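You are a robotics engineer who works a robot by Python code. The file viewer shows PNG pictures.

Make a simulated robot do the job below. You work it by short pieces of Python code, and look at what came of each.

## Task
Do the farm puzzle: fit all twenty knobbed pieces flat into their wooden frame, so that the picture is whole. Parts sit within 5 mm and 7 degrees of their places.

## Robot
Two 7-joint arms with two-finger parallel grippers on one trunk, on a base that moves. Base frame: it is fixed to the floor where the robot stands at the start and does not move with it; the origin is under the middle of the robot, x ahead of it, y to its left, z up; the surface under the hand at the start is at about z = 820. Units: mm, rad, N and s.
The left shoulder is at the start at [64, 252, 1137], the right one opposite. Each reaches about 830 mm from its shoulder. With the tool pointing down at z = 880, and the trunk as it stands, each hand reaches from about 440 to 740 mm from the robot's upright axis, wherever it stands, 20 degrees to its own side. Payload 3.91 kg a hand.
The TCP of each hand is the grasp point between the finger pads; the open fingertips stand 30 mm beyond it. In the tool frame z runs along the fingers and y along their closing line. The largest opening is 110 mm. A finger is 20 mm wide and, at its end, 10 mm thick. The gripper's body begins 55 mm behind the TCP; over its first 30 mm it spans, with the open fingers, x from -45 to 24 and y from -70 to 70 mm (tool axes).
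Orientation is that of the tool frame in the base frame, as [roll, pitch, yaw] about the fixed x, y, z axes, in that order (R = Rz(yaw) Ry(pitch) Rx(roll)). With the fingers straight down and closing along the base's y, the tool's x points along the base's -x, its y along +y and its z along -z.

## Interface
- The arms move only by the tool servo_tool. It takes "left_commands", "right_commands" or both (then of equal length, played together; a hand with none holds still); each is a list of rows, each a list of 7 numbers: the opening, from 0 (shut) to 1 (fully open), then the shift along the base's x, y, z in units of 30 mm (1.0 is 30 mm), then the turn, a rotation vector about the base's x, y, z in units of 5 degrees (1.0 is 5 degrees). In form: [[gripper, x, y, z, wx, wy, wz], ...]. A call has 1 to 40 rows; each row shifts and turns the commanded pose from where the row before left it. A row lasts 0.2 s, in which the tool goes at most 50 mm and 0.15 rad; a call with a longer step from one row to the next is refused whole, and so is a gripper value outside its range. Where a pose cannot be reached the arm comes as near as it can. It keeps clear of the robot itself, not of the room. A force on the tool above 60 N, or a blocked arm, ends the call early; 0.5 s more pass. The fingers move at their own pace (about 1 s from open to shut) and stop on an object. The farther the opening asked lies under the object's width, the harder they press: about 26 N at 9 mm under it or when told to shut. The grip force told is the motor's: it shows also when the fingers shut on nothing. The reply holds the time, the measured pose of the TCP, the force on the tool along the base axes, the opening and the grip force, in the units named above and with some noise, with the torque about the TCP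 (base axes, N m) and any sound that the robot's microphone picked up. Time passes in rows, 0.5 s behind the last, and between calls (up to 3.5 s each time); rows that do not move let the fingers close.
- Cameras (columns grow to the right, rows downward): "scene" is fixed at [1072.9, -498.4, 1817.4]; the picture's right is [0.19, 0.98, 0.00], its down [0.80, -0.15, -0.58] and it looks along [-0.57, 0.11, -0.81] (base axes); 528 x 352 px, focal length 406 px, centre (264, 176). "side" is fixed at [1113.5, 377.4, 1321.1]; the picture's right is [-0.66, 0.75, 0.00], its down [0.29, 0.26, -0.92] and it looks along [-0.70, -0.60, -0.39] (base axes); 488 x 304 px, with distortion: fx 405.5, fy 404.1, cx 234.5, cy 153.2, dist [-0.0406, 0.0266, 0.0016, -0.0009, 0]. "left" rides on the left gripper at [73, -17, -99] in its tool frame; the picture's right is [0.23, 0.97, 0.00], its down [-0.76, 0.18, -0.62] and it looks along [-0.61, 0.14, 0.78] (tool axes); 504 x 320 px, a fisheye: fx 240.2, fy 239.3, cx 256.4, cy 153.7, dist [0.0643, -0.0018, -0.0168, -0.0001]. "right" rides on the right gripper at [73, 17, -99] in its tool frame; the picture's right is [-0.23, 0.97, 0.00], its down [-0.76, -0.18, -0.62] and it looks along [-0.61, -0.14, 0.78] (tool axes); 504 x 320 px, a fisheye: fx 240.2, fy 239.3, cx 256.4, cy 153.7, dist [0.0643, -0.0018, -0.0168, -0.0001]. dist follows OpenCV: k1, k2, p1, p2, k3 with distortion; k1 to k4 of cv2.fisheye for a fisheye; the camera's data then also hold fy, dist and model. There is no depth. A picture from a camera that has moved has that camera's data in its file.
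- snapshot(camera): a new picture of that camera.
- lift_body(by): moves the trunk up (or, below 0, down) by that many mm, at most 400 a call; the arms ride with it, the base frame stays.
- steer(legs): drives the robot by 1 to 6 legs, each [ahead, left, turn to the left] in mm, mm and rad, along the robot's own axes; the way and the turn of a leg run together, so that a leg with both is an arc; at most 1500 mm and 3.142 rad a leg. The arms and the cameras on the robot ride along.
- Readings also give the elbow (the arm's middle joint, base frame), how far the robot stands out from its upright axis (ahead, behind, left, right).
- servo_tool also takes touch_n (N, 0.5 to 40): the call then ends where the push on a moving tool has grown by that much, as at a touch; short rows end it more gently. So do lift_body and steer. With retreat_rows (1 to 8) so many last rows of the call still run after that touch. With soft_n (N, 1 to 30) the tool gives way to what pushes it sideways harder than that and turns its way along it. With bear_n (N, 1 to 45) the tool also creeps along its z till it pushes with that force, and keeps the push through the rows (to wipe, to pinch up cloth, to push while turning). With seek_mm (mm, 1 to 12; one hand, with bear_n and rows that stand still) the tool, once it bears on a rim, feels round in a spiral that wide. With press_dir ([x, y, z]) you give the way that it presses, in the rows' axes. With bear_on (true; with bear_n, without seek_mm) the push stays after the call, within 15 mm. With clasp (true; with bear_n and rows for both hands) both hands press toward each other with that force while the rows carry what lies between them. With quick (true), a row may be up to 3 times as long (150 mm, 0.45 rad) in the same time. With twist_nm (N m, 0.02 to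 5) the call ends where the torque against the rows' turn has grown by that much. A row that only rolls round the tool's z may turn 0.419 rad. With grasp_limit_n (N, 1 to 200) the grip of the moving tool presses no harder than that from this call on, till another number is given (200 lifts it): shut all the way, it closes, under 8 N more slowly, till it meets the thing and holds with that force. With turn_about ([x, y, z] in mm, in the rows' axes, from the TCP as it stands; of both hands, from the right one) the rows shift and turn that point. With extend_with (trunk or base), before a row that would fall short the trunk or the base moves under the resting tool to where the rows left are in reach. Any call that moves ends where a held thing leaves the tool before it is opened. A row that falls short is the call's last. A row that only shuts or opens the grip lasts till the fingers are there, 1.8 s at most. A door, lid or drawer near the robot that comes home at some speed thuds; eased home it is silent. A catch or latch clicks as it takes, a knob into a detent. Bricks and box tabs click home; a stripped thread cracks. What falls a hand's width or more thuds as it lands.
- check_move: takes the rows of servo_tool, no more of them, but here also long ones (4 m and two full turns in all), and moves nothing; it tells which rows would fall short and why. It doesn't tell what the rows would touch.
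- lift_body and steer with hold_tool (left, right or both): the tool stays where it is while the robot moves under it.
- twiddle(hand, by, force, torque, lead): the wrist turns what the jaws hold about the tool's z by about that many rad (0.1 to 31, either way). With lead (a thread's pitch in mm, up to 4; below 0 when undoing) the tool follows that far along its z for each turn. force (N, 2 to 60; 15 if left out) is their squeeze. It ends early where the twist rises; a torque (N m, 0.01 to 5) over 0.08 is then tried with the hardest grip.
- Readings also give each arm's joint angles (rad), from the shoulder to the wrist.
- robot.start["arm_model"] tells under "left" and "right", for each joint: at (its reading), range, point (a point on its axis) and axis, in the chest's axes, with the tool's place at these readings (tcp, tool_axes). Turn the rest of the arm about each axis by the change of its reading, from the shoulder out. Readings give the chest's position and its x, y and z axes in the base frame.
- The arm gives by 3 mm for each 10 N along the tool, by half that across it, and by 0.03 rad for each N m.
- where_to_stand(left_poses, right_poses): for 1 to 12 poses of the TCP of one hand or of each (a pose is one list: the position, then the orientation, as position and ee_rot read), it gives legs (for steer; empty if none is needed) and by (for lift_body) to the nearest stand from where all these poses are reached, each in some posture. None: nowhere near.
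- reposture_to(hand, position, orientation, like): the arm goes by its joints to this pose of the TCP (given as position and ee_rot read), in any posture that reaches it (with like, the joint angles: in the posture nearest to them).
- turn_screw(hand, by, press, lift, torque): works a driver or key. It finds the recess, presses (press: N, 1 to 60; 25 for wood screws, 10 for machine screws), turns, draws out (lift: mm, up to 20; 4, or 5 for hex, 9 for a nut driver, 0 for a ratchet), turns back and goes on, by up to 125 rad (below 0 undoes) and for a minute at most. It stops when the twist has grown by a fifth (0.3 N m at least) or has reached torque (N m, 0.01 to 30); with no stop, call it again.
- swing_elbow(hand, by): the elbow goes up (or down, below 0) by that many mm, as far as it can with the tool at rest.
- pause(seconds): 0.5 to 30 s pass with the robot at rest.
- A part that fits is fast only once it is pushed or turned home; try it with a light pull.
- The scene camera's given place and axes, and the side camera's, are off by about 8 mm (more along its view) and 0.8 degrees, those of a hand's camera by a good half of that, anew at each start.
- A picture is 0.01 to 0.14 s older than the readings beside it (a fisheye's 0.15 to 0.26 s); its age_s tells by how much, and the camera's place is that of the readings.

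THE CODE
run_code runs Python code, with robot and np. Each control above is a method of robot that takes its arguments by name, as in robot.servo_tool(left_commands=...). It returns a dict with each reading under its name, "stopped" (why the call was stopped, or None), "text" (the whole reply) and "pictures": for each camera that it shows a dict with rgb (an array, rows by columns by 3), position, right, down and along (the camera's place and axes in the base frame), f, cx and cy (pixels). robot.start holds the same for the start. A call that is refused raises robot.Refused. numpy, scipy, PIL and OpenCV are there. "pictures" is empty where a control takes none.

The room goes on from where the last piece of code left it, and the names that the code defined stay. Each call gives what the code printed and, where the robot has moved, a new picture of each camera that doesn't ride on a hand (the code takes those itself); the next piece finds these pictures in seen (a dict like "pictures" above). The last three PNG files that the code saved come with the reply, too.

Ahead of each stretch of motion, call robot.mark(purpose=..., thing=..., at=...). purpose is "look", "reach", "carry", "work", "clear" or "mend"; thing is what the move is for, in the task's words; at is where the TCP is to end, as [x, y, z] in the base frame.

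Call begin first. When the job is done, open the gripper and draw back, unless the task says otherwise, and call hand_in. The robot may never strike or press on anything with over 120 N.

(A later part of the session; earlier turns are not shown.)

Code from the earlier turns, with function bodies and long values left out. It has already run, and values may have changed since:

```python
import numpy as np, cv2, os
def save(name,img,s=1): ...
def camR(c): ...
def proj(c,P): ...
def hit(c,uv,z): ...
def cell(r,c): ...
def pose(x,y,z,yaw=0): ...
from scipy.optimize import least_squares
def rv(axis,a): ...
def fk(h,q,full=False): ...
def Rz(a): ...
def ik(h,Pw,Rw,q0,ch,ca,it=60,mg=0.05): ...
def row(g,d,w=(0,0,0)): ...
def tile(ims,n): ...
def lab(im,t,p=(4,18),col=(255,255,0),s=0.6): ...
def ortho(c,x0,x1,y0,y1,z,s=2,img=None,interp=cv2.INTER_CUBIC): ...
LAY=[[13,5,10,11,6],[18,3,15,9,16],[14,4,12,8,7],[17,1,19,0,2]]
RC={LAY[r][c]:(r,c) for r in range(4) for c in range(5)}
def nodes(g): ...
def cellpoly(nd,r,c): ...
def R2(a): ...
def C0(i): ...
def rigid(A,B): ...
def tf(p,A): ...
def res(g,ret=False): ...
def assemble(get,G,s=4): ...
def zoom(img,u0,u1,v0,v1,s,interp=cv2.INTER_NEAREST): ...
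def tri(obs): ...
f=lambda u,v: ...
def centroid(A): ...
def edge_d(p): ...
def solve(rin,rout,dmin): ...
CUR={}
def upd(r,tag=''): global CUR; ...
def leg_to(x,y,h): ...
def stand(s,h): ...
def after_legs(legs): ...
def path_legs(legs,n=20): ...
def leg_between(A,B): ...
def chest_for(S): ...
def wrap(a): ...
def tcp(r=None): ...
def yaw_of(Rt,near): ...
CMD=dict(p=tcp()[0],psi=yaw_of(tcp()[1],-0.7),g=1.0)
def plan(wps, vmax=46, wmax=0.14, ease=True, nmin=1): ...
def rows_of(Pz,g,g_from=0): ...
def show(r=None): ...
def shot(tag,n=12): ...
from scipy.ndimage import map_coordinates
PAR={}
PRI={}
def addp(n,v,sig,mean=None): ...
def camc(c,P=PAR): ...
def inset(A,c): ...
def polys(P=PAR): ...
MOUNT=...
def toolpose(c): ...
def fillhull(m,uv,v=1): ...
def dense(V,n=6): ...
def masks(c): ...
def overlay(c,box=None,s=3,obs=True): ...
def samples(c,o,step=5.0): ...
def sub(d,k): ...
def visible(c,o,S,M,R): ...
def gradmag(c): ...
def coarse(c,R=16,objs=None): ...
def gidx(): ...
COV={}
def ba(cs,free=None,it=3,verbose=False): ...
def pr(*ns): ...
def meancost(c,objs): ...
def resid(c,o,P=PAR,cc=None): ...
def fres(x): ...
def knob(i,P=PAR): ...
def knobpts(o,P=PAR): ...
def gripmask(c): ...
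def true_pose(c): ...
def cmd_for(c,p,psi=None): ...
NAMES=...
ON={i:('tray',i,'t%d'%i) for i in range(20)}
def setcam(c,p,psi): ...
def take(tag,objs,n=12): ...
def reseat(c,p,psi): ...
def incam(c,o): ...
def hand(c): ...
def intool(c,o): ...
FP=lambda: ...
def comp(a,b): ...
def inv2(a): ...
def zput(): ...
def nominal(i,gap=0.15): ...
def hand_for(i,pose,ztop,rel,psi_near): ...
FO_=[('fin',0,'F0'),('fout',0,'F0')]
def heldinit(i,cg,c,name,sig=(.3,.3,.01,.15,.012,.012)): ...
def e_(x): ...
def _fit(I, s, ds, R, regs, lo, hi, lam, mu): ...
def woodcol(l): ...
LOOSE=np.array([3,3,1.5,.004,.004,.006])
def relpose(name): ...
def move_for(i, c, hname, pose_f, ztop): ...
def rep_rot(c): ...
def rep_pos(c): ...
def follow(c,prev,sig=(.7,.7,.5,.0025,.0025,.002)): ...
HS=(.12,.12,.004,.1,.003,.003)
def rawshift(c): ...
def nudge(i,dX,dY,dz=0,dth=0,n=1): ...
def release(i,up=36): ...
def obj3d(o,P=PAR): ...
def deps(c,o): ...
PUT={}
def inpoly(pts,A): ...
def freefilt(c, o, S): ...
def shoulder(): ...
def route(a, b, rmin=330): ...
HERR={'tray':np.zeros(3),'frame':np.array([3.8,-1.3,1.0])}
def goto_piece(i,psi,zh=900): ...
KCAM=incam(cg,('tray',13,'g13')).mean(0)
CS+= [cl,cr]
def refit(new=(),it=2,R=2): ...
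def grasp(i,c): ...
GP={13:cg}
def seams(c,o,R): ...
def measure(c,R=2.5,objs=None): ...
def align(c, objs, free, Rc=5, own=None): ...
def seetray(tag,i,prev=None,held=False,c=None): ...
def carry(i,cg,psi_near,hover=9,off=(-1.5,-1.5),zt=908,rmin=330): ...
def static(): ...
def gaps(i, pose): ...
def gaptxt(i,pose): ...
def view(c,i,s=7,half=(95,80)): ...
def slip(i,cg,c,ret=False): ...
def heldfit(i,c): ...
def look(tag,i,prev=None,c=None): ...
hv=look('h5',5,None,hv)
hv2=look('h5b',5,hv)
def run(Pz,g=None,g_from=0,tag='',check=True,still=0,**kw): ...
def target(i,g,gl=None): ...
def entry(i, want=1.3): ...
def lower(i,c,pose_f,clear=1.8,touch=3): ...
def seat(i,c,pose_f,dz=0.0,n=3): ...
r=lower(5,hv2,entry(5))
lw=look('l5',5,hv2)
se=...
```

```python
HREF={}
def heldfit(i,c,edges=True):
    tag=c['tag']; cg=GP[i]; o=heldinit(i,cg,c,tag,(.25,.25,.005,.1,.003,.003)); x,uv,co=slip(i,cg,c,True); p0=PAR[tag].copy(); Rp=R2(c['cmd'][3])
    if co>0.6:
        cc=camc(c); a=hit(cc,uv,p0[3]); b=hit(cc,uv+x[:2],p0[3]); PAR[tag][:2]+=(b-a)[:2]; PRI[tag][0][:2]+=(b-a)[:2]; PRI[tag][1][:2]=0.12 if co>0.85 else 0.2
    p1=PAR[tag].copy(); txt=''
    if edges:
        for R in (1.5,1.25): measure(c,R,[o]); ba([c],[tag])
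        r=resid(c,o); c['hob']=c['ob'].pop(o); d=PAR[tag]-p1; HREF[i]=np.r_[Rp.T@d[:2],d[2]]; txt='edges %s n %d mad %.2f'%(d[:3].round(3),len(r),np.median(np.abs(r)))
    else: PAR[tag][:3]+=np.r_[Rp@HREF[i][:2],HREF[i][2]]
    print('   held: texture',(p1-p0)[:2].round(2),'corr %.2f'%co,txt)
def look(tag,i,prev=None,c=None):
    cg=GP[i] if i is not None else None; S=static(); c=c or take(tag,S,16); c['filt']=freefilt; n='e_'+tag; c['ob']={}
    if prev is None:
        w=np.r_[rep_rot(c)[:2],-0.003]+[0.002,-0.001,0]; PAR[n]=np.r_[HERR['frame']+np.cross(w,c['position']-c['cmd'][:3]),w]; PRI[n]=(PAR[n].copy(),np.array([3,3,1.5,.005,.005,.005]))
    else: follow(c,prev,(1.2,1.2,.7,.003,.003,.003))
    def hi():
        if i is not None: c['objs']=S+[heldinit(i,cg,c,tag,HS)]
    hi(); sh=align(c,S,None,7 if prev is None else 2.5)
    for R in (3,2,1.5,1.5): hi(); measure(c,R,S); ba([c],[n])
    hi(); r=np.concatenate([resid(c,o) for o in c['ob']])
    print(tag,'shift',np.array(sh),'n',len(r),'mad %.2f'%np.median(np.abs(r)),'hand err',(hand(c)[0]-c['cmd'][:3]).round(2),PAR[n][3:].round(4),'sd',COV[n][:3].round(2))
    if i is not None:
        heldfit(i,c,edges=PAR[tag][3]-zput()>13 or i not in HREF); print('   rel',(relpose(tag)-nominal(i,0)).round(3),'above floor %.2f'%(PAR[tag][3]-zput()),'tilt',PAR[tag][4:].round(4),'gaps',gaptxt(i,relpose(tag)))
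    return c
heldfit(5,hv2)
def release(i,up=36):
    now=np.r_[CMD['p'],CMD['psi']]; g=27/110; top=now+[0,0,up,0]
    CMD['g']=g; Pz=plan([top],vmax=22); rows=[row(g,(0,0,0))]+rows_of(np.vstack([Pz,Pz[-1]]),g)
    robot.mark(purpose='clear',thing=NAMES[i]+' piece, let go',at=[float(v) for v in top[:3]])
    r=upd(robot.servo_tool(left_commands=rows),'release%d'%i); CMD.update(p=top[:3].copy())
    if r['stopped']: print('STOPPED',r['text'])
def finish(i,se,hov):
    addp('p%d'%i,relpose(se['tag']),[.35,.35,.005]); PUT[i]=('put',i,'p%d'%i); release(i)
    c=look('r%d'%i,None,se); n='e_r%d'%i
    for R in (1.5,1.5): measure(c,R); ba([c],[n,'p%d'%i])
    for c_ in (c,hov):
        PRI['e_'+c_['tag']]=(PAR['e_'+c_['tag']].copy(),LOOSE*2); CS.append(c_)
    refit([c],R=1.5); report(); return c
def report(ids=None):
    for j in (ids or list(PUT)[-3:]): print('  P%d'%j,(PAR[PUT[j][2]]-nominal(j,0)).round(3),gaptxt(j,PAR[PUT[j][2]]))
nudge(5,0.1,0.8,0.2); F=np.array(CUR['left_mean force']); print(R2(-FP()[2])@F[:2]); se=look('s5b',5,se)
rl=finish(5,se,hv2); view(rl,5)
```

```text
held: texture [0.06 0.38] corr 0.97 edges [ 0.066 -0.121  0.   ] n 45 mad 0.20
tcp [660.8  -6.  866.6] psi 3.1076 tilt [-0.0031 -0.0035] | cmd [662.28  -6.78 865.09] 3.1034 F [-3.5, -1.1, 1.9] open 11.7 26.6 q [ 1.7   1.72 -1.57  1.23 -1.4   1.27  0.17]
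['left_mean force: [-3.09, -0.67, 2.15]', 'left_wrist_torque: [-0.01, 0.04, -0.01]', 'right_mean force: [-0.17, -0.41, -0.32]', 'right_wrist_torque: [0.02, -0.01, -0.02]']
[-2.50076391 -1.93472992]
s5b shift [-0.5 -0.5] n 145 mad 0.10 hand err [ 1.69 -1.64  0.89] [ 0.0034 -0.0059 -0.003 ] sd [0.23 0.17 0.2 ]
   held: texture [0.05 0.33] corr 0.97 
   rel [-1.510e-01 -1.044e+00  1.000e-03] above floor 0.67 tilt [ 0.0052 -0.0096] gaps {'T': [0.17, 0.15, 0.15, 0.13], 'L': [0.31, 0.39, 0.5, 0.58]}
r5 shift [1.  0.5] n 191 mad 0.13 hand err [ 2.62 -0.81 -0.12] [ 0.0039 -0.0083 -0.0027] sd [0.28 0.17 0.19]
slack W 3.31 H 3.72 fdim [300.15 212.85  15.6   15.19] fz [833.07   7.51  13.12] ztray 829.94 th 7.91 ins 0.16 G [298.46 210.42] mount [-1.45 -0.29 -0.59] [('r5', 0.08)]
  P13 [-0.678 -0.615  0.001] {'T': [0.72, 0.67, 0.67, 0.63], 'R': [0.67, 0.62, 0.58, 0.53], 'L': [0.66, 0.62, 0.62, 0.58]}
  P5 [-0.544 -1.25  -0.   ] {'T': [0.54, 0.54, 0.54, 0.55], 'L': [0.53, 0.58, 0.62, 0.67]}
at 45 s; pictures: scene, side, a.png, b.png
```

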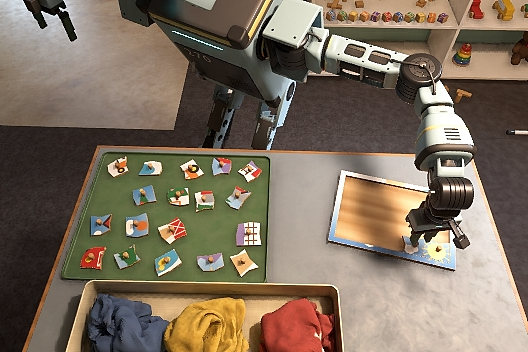

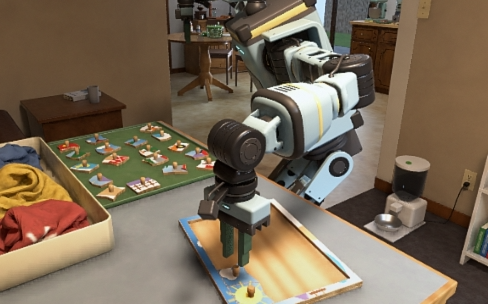

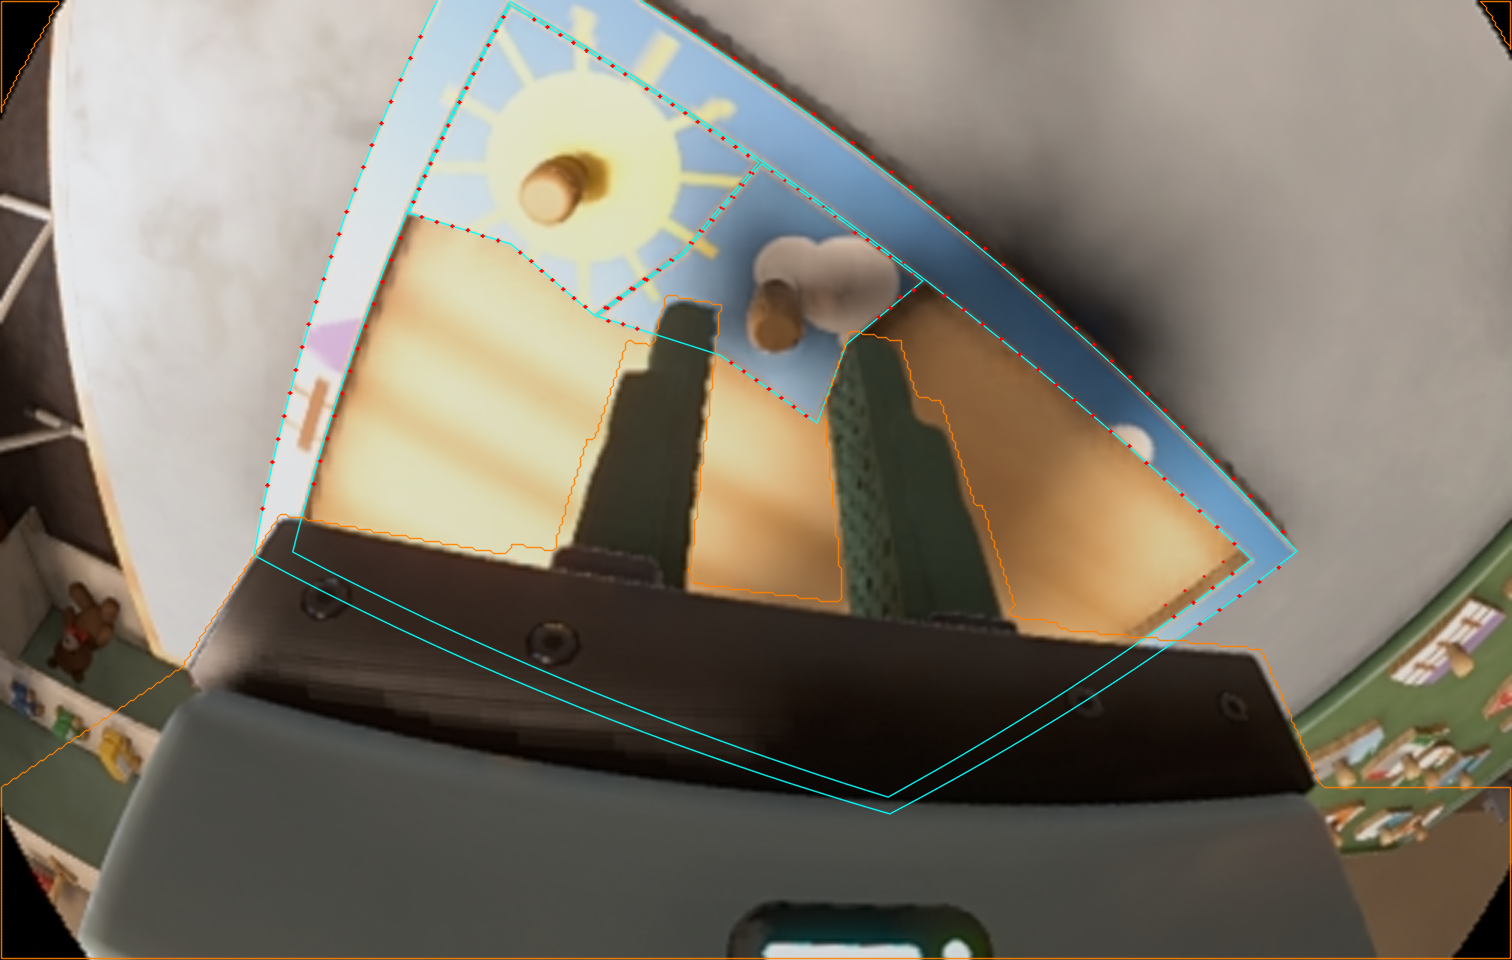

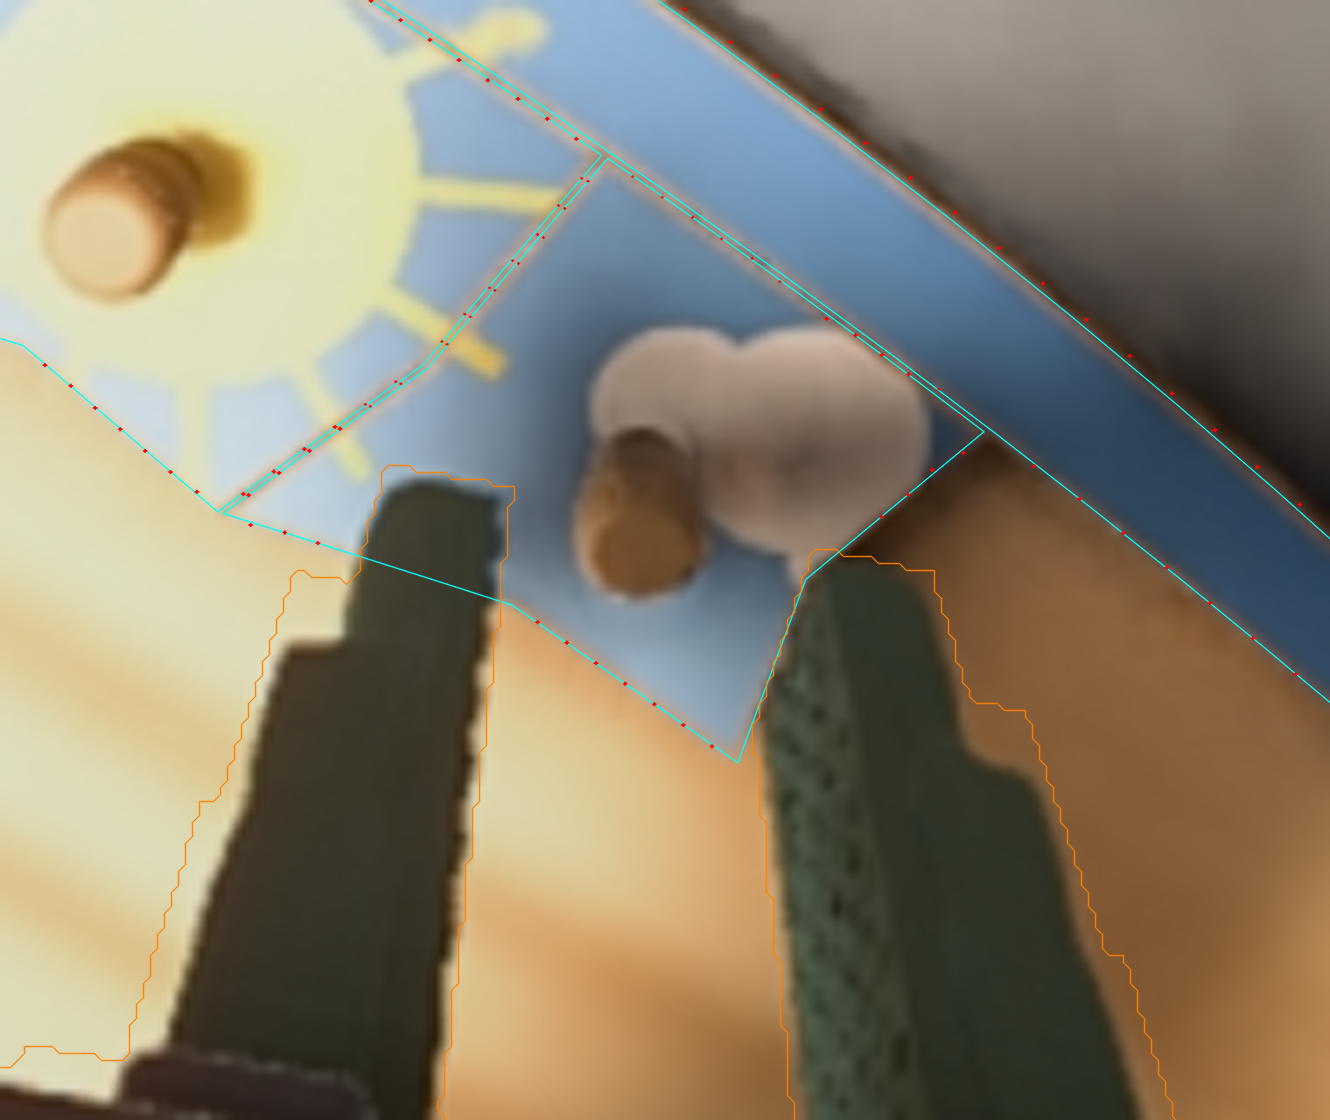

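```python
def goto_piece(i,psi,zh=900,rmin=330):
    k=tf(PAR['t%d'%i],knob(i)); a=np.r_[CMD['p'],CMD['psi']]; tgt=np.r_[k-HERR['tray'][:2],zh-HERR['tray'][2],psi]; d=tgt-a; v=route(a,tgt,rmin)[0]
    last=np.array(v[:2])-tgt[:2]; last/=np.linalg.norm(last)
    Pz=plan([np.r_[v[:2],918,a[3]+d[3]*v[2]],np.r_[tgt[:2]+last*25,zh+12,a[3]+d[3]*.98],tgt])
    robot.mark(purpose='reach',thing=NAMES[i]+' piece',at=[float(x) for x in tgt[:3]]); print(len(Pz),'rows to',tgt.round(2))
    run(Pz,g=32/110,tag='hover%d'%i,still=2); show()
def grasp(i,c):
    cc=camc(c); k=obj3d(('tray',i,'t%d'%i))[0].mean(0); d=k-(cc['position']+KCAM@camR(cc)); tgt=c['cmd']+np.r_[d,0]; print('correction',d.round(2))
    assert -45<d[2]<-28 and np.abs(d[:2]).max()<12
    via=tgt.copy(); via[2]+=17
    Pz=plan([via,tgt],vmax=20); rows=rows_of(Pz,26/110)+[row(26/110,(0,0,0)),row(0,(0,0,0))]
    robot.mark(purpose='reach',thing=NAMES[i]+' piece, by its knob',at=[float(x) for x in tgt[:3]])
    r=upd(robot.servo_tool(left_commands=rows),'grasp%d'%i); CMD.update(p=tgt[:3].copy(),psi=float(tgt[3]),g=0.0); show()
    assert not r['stopped'],r['text']
    assert 10.5<r['left_opening']<13
    addp('g%d'%i,PAR['t%d'%i],[2,2,.05]); cg=seetray('g%d'%i,i,c,True); PRI['e_g%d'%i]=(PAR['e_g%d'%i].copy(),LOOSE*2); ON.pop(i); GP[i]=cg
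    refit([c,cg],it=1,R=1.5)
    print('moved',(PAR['g%d'%i]-PAR['t%d'%i]).round(3),'knob off',((incam(cg,('tray',i,'g%d'%i)).mean(0)-KCAM)@MOUNT['left'][1]).round(2)); return cg
def carry(i,psi_near,hover=8,off=1.4,zt=908,rmin=330):
    cg=GP[i]; rel=intool(cg,('tray',i,'g%d'%i)); p=entry(i,off); tgt=hand_for(i,comp(FP(),p),zput()+PAR['th'][0]+hover,rel,psi_near); tgt[:3]-=HERR['frame']; tgt[3]+=0.003
    a=np.r_[CMD['p'],CMD['psi']]; d=tgt-a; v=route(a,tgt,rmin)[0]; V=np.array(v[:2]); u0=(V-a[:2])/np.linalg.norm(V-a[:2]); u1=(V-tgt[:2])/np.linalg.norm(V-tgt[:2])
    wps=[a+[0,0,13,0],np.r_[a[:2]+u0*10,a[2]+36,a[3]+d[3]*.02],np.r_[V,zt+6,a[3]+d[3]*v[2]],np.r_[tgt[:2]+u1*20,zt,a[3]+d[3]*.98],np.r_[tgt[:2]+u1*.3,tgt[2]+14,tgt[3]],tgt]
    Pz=plan(wps); Pz=np.vstack([Pz[:-1],(Pz[-2]*.3+Pz[-1]*.7),Pz[-1]]); robot.mark(purpose='carry',thing=NAMES[i]+' piece to its place in the frame',at=[float(x) for x in tgt[:3]])
    print(len(Pz),'rows to',tgt.round(2),'last',(Pz[-5:]-tgt)[:,:3].round(0).tolist(),'first',(Pz[:3]-a)[:,:3].round(0).tolist()); run(Pz,tag='carry%d'%i,still=3); show()
def delta(i): return wrap(FP()[2]-PAR['t%d'%i][2])
def fetch(i,psi_pick,psi_place,rmin=330):
    goto_piece(i,psi_pick,rmin=rmin); cp=seetray('pre%d'%i,i); HERR['tray']=hand(cp)[0]-cp['cmd'][:3]
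    for R in (1.5,): ba([cp],['t%d'%i]); measure(cp,R)
    save('c.png',overlay(cp)); cg=grasp(i,cp); save('c.png',np.vstack([overlay(cp,(0,504,0,225),2.6),overlay(cg,(0,504,0,225),2.6)]))
    carry(i,psi_place,rmin=rmin); hv=look('h%d'%i,i); HERR['frame']=hand(hv)[0]-hv['cmd'][:3]; view(hv,i); return hv
HERR['frame']=np.array([2.8,-1.0,0.8]); HERR['tray']=np.array([2.5,-1.5,0])
print(delta(18)); hv=fetch(18,3.0-delta(18),3.0)
```

```text
-0.48739727740410244
14 rows to [ 603.6  -543.94  900.      3.49]
tcp [ 603.8 -543.4  897.8] psi 3.4826 tilt [-0.0021  0.0031] | cmd [ 603.6  -543.94  900.  ] 3.4874 F [0.7, -0.3, 0.5] open 31.8 0.1 q [ 1.84  0.74 -1.39  1.33 -1.72  1.59  1.64]
pre18 shift (np.float64(4.5), np.float64(2.0)) n 184 mad 0.16 own n 33 mad 0.34 hand err [ 5.63  1.23 -1.8 ] [ 0.0036 -0.0002 -0.0056]
correction [ -1.7   -1.58 -35.21]
tcp [ 602.6 -545.8  864.8] psi 3.4826 tilt [-0.0021  0.0031] | cmd [ 601.91 -545.52  864.79] 3.4874 F [0.4, -0.8, 0.0] open 11.8 25.4 q [ 1.79  0.72 -1.4   1.31 -1.75  1.53  1.63]
g18 shift (np.float64(-1.5), np.float64(0.5)) n 203 mad 0.10 own n 42 mad 0.12 hand err [ 5.73  1.52 -0.24] [ 0.0021 -0.0014 -0.0053]
slack W 3.11 H 3.50 fdim [300.03 212.82  15.58  15.18] fz [833.13   7.51  13.11] ztray 829.96 th 7.82 ins 0.13 G [298.18 210.33] mount [-1.29 -0.32 -0.54] [('pre18', 0.08), ('g18', 0.07)]
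moved [-0.172  0.349 -0.002] knob off [-0.32 -0.18  1.6 ]
   entry gaps {'T': [1.59, 1.65, 1.31, 1.37], 'L': [1.38, 1.39, 1.39, 1.4]}
18 rows to [636.87  68.72 883.13   3.  ] last [[-4.0, -68.0, 27.0], [-1.0, -25.0, 25.0], [-0.0, -0.0, 13.0], [-0.0, -0.0, 4.0], [0.0, 0.0, 0.0]] first [[0.0, 1.0, 21.0], [2.0, 35.0, 40.0], [4.0, 77.0, 44.0]]
tcp [638.   70.7 881.5] psi 3.0026 tilt [-0.003  0.   ] | cmd [636.87  68.72 883.13] 2.9998 F [0.6, -0.7, 0.3] open 11.8 26.1 q [ 1.72  1.82 -1.61  1.15 -1.35  1.29 -0.13]
h18 shift [0. 2.] n 202 mad 0.10 hand err [2.44 0.38 0.28] [ 0.0062 -0.0019 -0.0016] sd [0.29 0.2  0.11]
   held: texture [ 0.08 -0.15] corr 0.98 edges [0.065 0.447 0.002] n 42 mad 0.20
   rel [-3.201e+00  1.950e-01  3.000e-03] above floor 15.30 tilt [ 0.0044 -0.0022] gaps {'T': [2.24, 2.21, 2.64, 2.61], 'L': [-0.14, -0.2, -0.2, -0.25]}
at 54 s; pictures: scene, side, c.png, a.png, b.png
```

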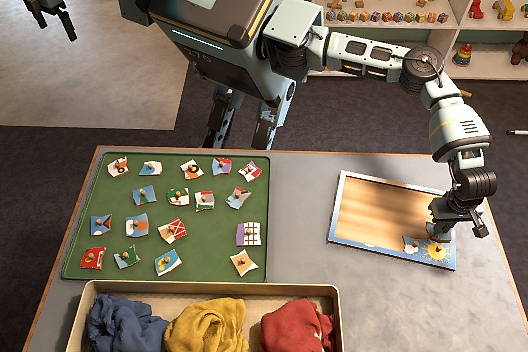

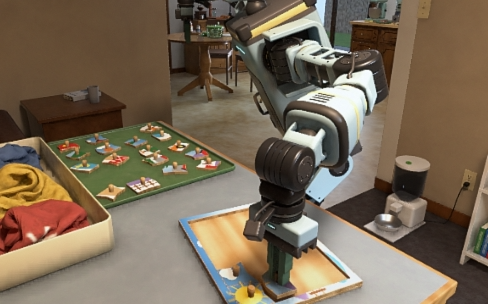

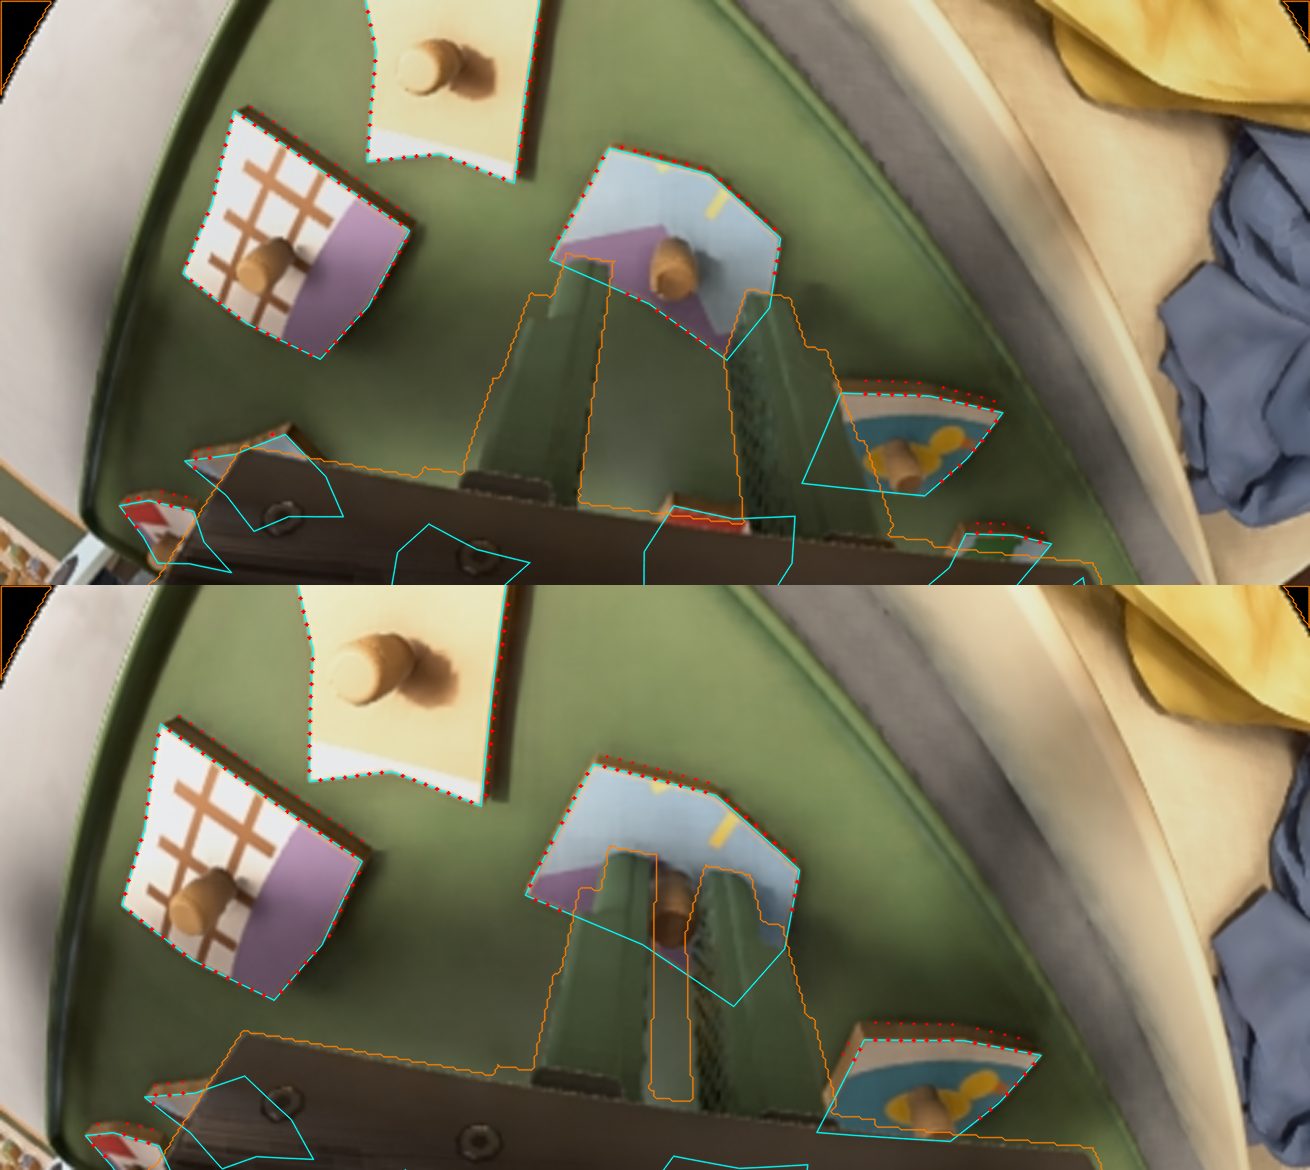

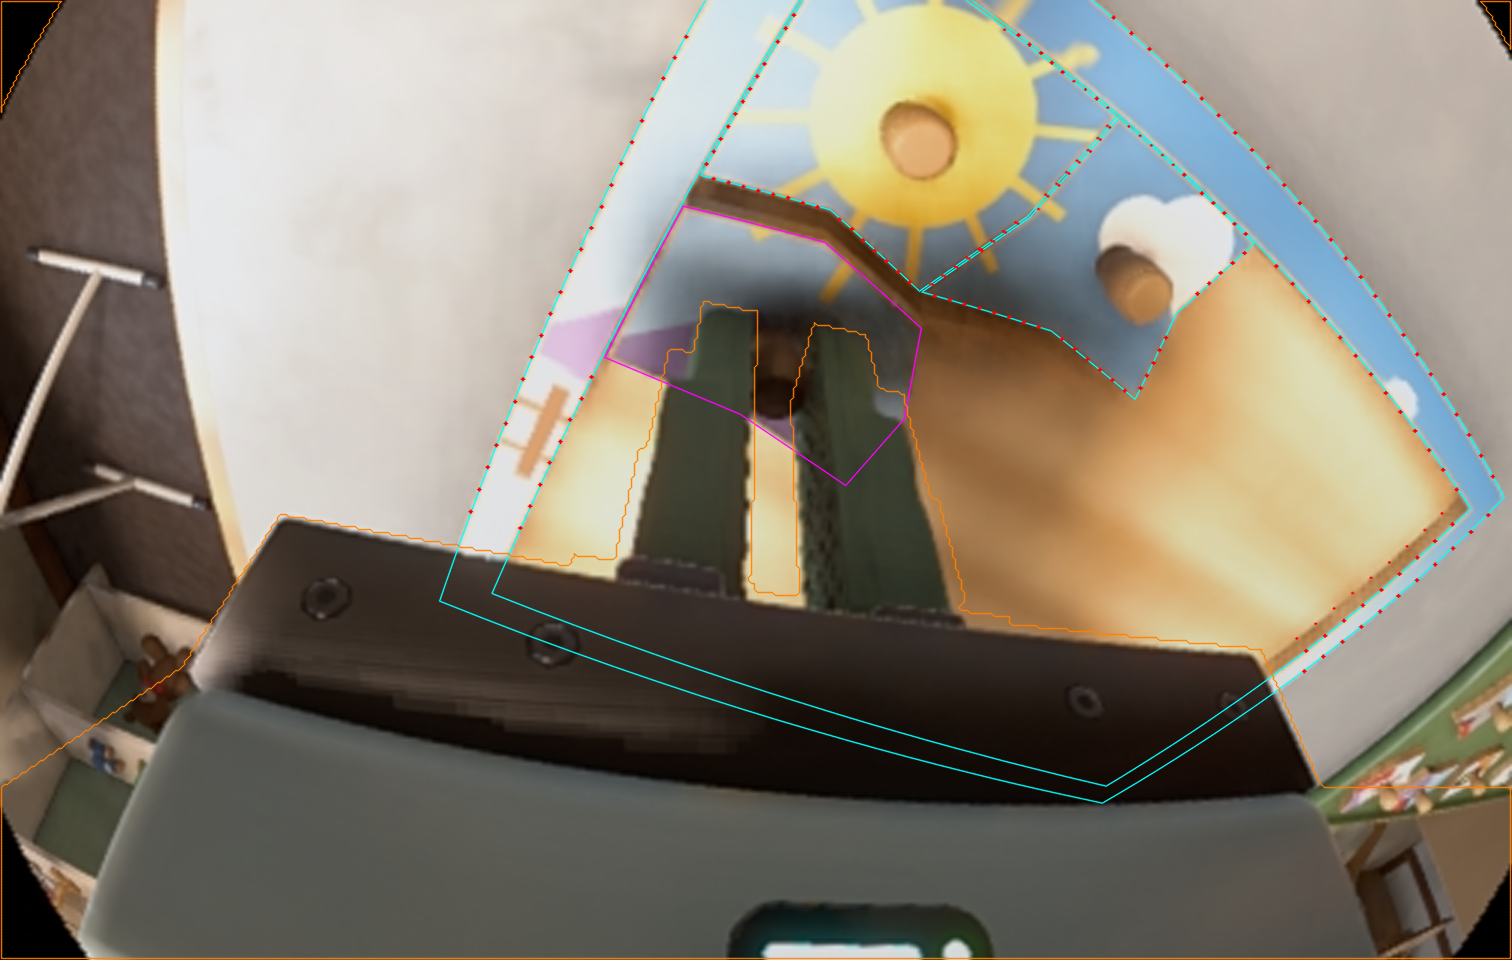

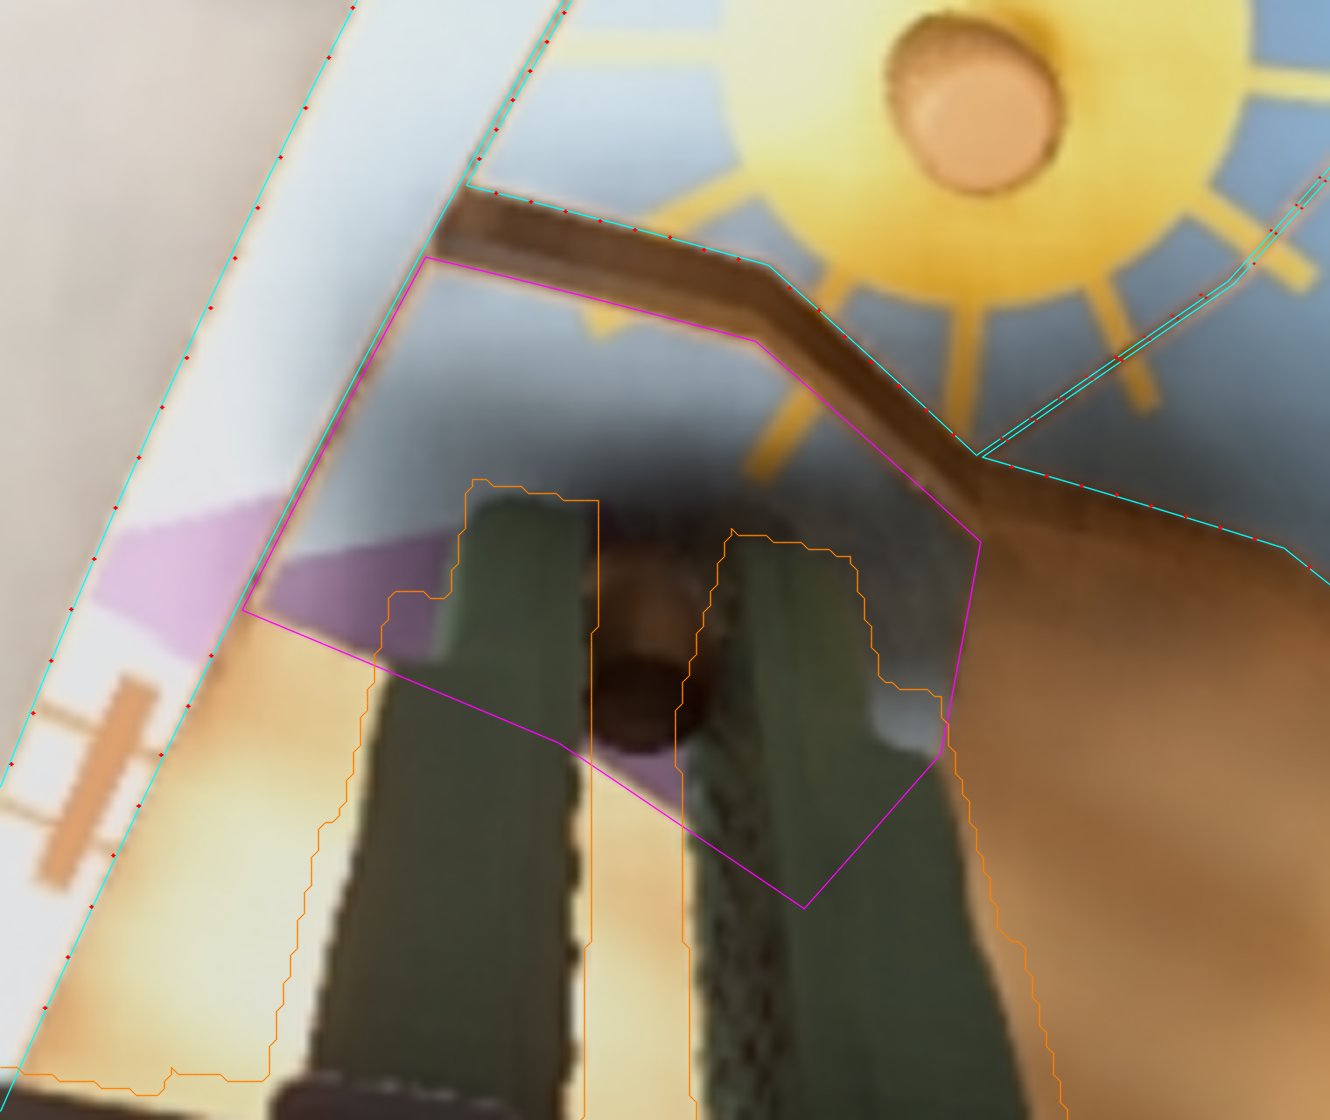

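```python
def heldfit(i,c,edges=True):
    tag=c['tag']; cg=GP[i]; o=heldinit(i,cg,c,tag,(.25,.25,.005,.1,.003,.003)); x,uv,co=slip(i,cg,c,True); p0=PAR[tag].copy()
    if co>0.6:
        cc=camc(c); a=hit(cc,uv,p0[3]); b=hit(cc,uv+x[:2],p0[3]); PAR[tag][:2]+=(b-a)[:2]
    p1=PAR[tag].copy(); txt=''; HREF[i]=0
    if edges:
        measure(c,1.25,[o])
        if o in c['ob']:
            ba([c],[tag]); r=resid(c,o); c['ob'].pop(o); txt='(edges would give %s n %d mad %.2f)'%((PAR[tag]-p1)[:3].round(3),len(r),np.median(np.abs(r))); PAR[tag]=p1
    print('   held: texture',(p1-p0)[:2].round(2),'rot %.4f corr %.2f'%(x[2],co),txt)
heldfit(18,hv)
def place(i,hv,want=1.6,push=-0.4,dz=0.55):
    r=lower(i,hv,entry(i,want),clear=2.2); lw=look('l%d'%i,i,hv)
    if r['stopped'] or PAR[lw['tag']][3]-zput()>4.5: view(lw,i); print('NOT DOWN'); return lw
    seat(i,lw,target(i,push),dz); se=look('s%d'%i,i,lw); view(se,i); return se
se=place(18,hv)
```

```text
held: texture [ 0.08 -0.15] rot 0.0037 corr 0.98 (edges would give [0.089 0.507 0.002] n 42 mad 0.20)
   entry gaps {'T': [1.86, 1.92, 1.49, 1.56], 'L': [1.57, 1.58, 1.58, 1.6]}
tcp [636.5  67.8 869.9] psi 3.0026 tilt [-0.0032 -0.0012] | cmd [636.87  67.22 870.03] 2.9981 F [0.4, 0.3, 0.0] open 11.8 26.2 q [ 1.71  1.81 -1.64  1.15 -1.33  1.25 -0.13]
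l18 shift [ 0. -1.] n 197 mad 0.12 hand err [ 2.2  -0.53  1.85] [ 0.0068 -0.0017  0.0012] sd [0.23 0.16 0.11]
   held: texture [ 0.06 -0.16] rot 0.0015 corr 0.99 
   rel [-2.272e+00 -2.499e+00  2.000e-03] above floor 3.77 tilt [0.0057 0.0002] gaps {'T': [2.01, 1.99, 1.19, 1.17], 'L': [2.54, 2.5, 2.5, 2.46]}
   seat step [1.83915852 2.82036362] [-3.2186e+00 -1.0000e-04]
tcp [640.2  69.5 868.4] psi 2.9996 tilt [-0.0036 -0.0041] | cmd [639.74  68.98 866.81] 2.9980 F [-1.8, -2.1, 1.2] open 11.8 25.8 q [ 1.71  1.8  -1.65  1.12 -1.32  1.25 -0.14]
   force in frame axes [-0.8 -2.6] 1.48 torque [-0.03, 0.01, -0.1]
s18 shift [-1.  -0.5] n 191 mad 0.09 hand err [ 1.57 -0.88  3.03] [ 0.0047  0.     -0.0013] sd [0.22 0.16 0.12]
   held: texture [ 0.11 -0.18] rot 0.0033 corr 0.98 
   rel [-0.828 -0.354 -0.   ] above floor 1.73 tilt [0.0037 0.002 ] gaps {'T': [0.01, 0.06, 0.18, 0.24], 'L': [0.34, 0.35, 0.35, 0.36]}
at 57 s; pictures: scene, side, a.png, b.png
```

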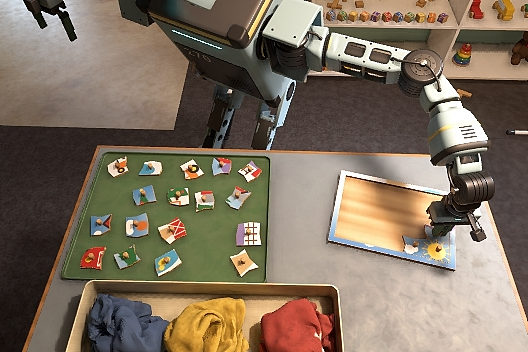

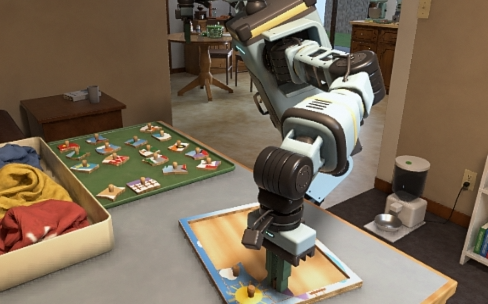

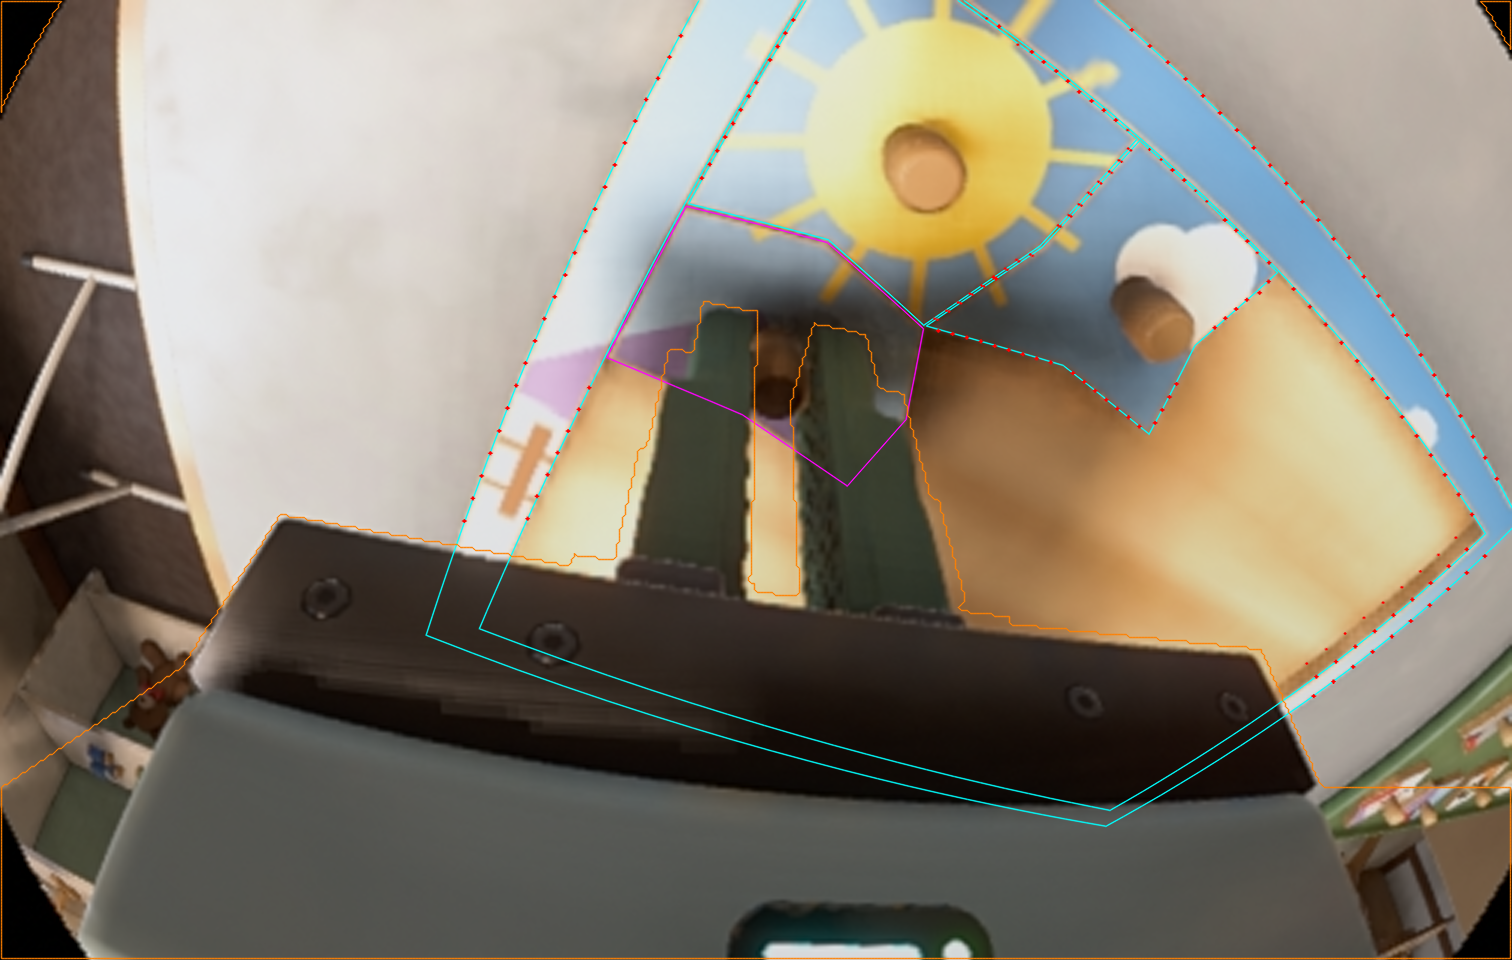

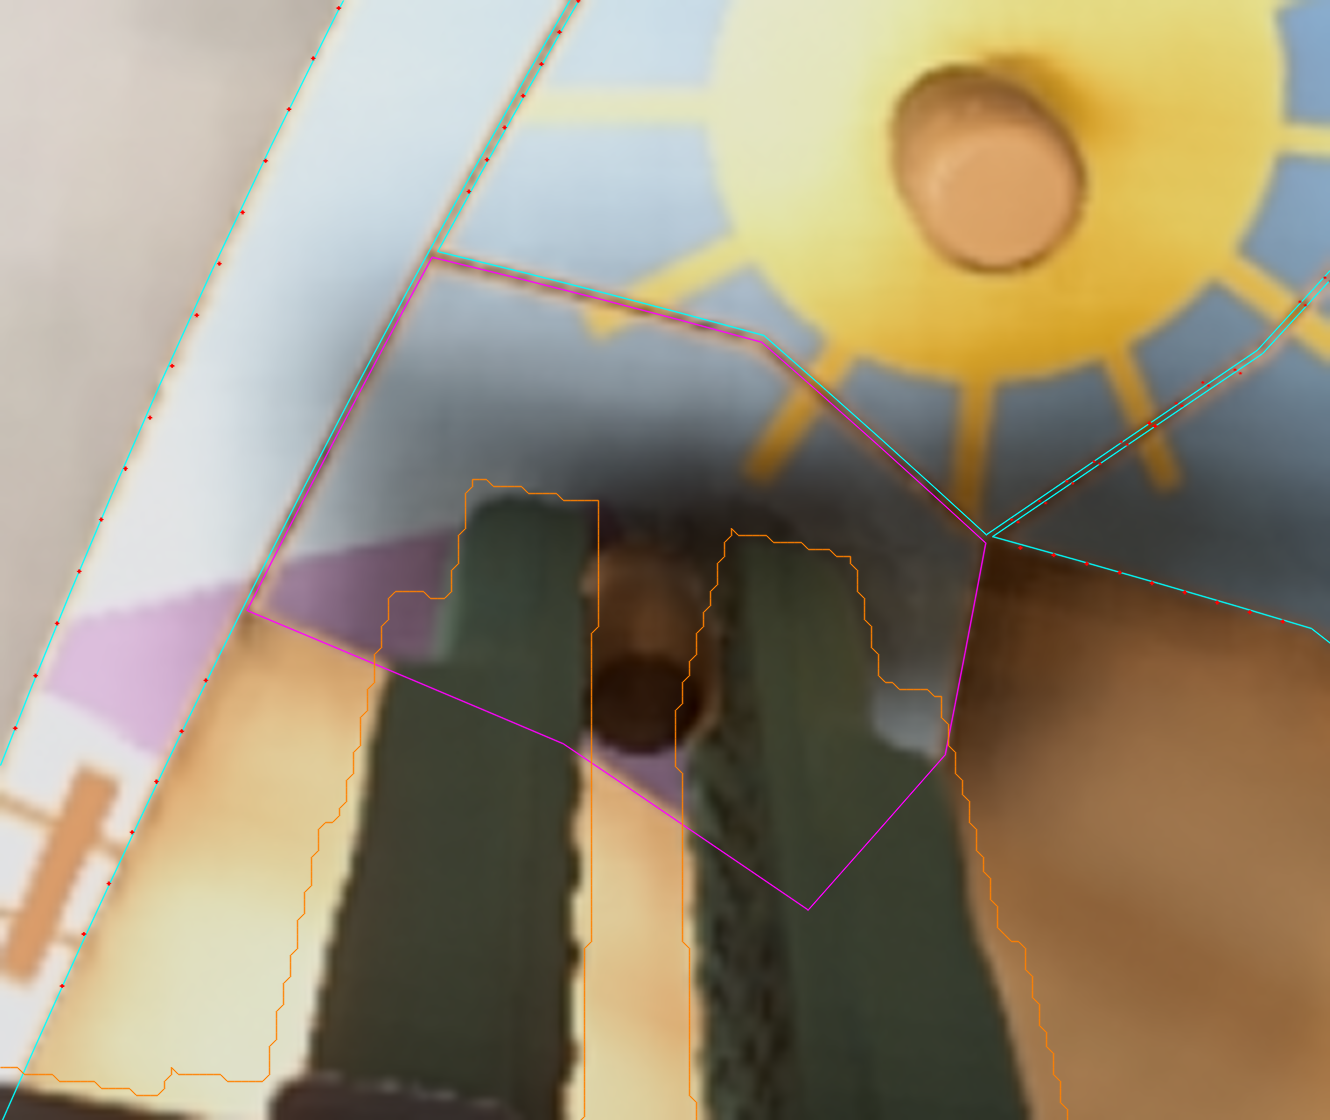

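```python
def nudge(i,dX,dY,dz=0,dth=0,n=1):
    b=np.r_[CMD['p'][:2]+R2(FP()[2])@[dX,dY],CMD['p'][2]+dz,CMD['psi']+dth]; now=np.r_[CMD['p'],CMD['psi']]
    robot.mark(purpose='work',thing=NAMES[i]+' piece, pushed home against its neighbours',at=[float(v) for v in b[:3]])
    r=run(np.array([now+(b-now)*k/n for k in range(1,n+1)]),tag='nudge%d'%i,still=3); F=np.array(r['left_mean force']); print('   force in frame axes',(R2(-FP()[2])@F[:2]).round(1),F[2],'torque',r['left_wrist_torque']); return r
nudge(18,0.8,0.1,-1.2); se=look('s18b',18,se); save('c.png',zoom(se['rgb'],190,400,0,150,6,cv2.INTER_LANCZOS4))
rl=finish(18,se,hv); view(rl,18)
```

```text
force in frame axes [-1.8 -3.3] 4.36 torque [0.01, 0.05, -0.05]
s18b shift [-0.5  0. ] n 194 mad 0.10 hand err [ 0.81 -0.72  3.96] [ 0.0063 -0.0003 -0.0009] sd [0.22 0.15 0.11]
   held: texture [ 0.11 -0.16] rot 0.0031 corr 0.98 
   rel [-0.792 -0.365 -0.   ] above floor 1.46 tilt [0.0052 0.0016] gaps {'T': [-0.02, 0.03, 0.15, 0.19], 'L': [0.36, 0.37, 0.37, 0.37]}
r18 shift [2.  0.5] n 231 mad 0.10 hand err [ 2.11 -0.64  1.05] [ 0.0064 -0.0051 -0.0002] sd [0.27 0.17 0.12]
slack W 3.06 H 3.47 fdim [299.98 212.81  15.51  15.14] fz [833.22   7.56  13.15] ztray 829.93 th 7.80 ins 0.09 G [297.86 210.1 ] mount [-1.28 -0.28 -0.52] [('r18', 0.08)]
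  P13 [-0.739 -0.609  0.002] {'T': [0.8, 0.73, 0.73, 0.66], 'R': [0.6, 0.6, 0.56, 0.56], 'B': [0.18, 0.32, 0.25, 0.38], 'L': [0.68, 0.62, 0.62, 0.56]}
  P5 [-0.52  -1.219  0.002] {'T': [0.57, 0.51, 0.51, 0.46], 'L': [0.56, 0.56, 0.6, 0.6]}
  P18 [-1.013 -0.689  0.007] {'T': [0.38, 0.25, 0.32, 0.18], 'L': [0.82, 0.69, 0.69, 0.55]}
at 61 s; pictures: scene, side, c.png, a.png, b.png
```

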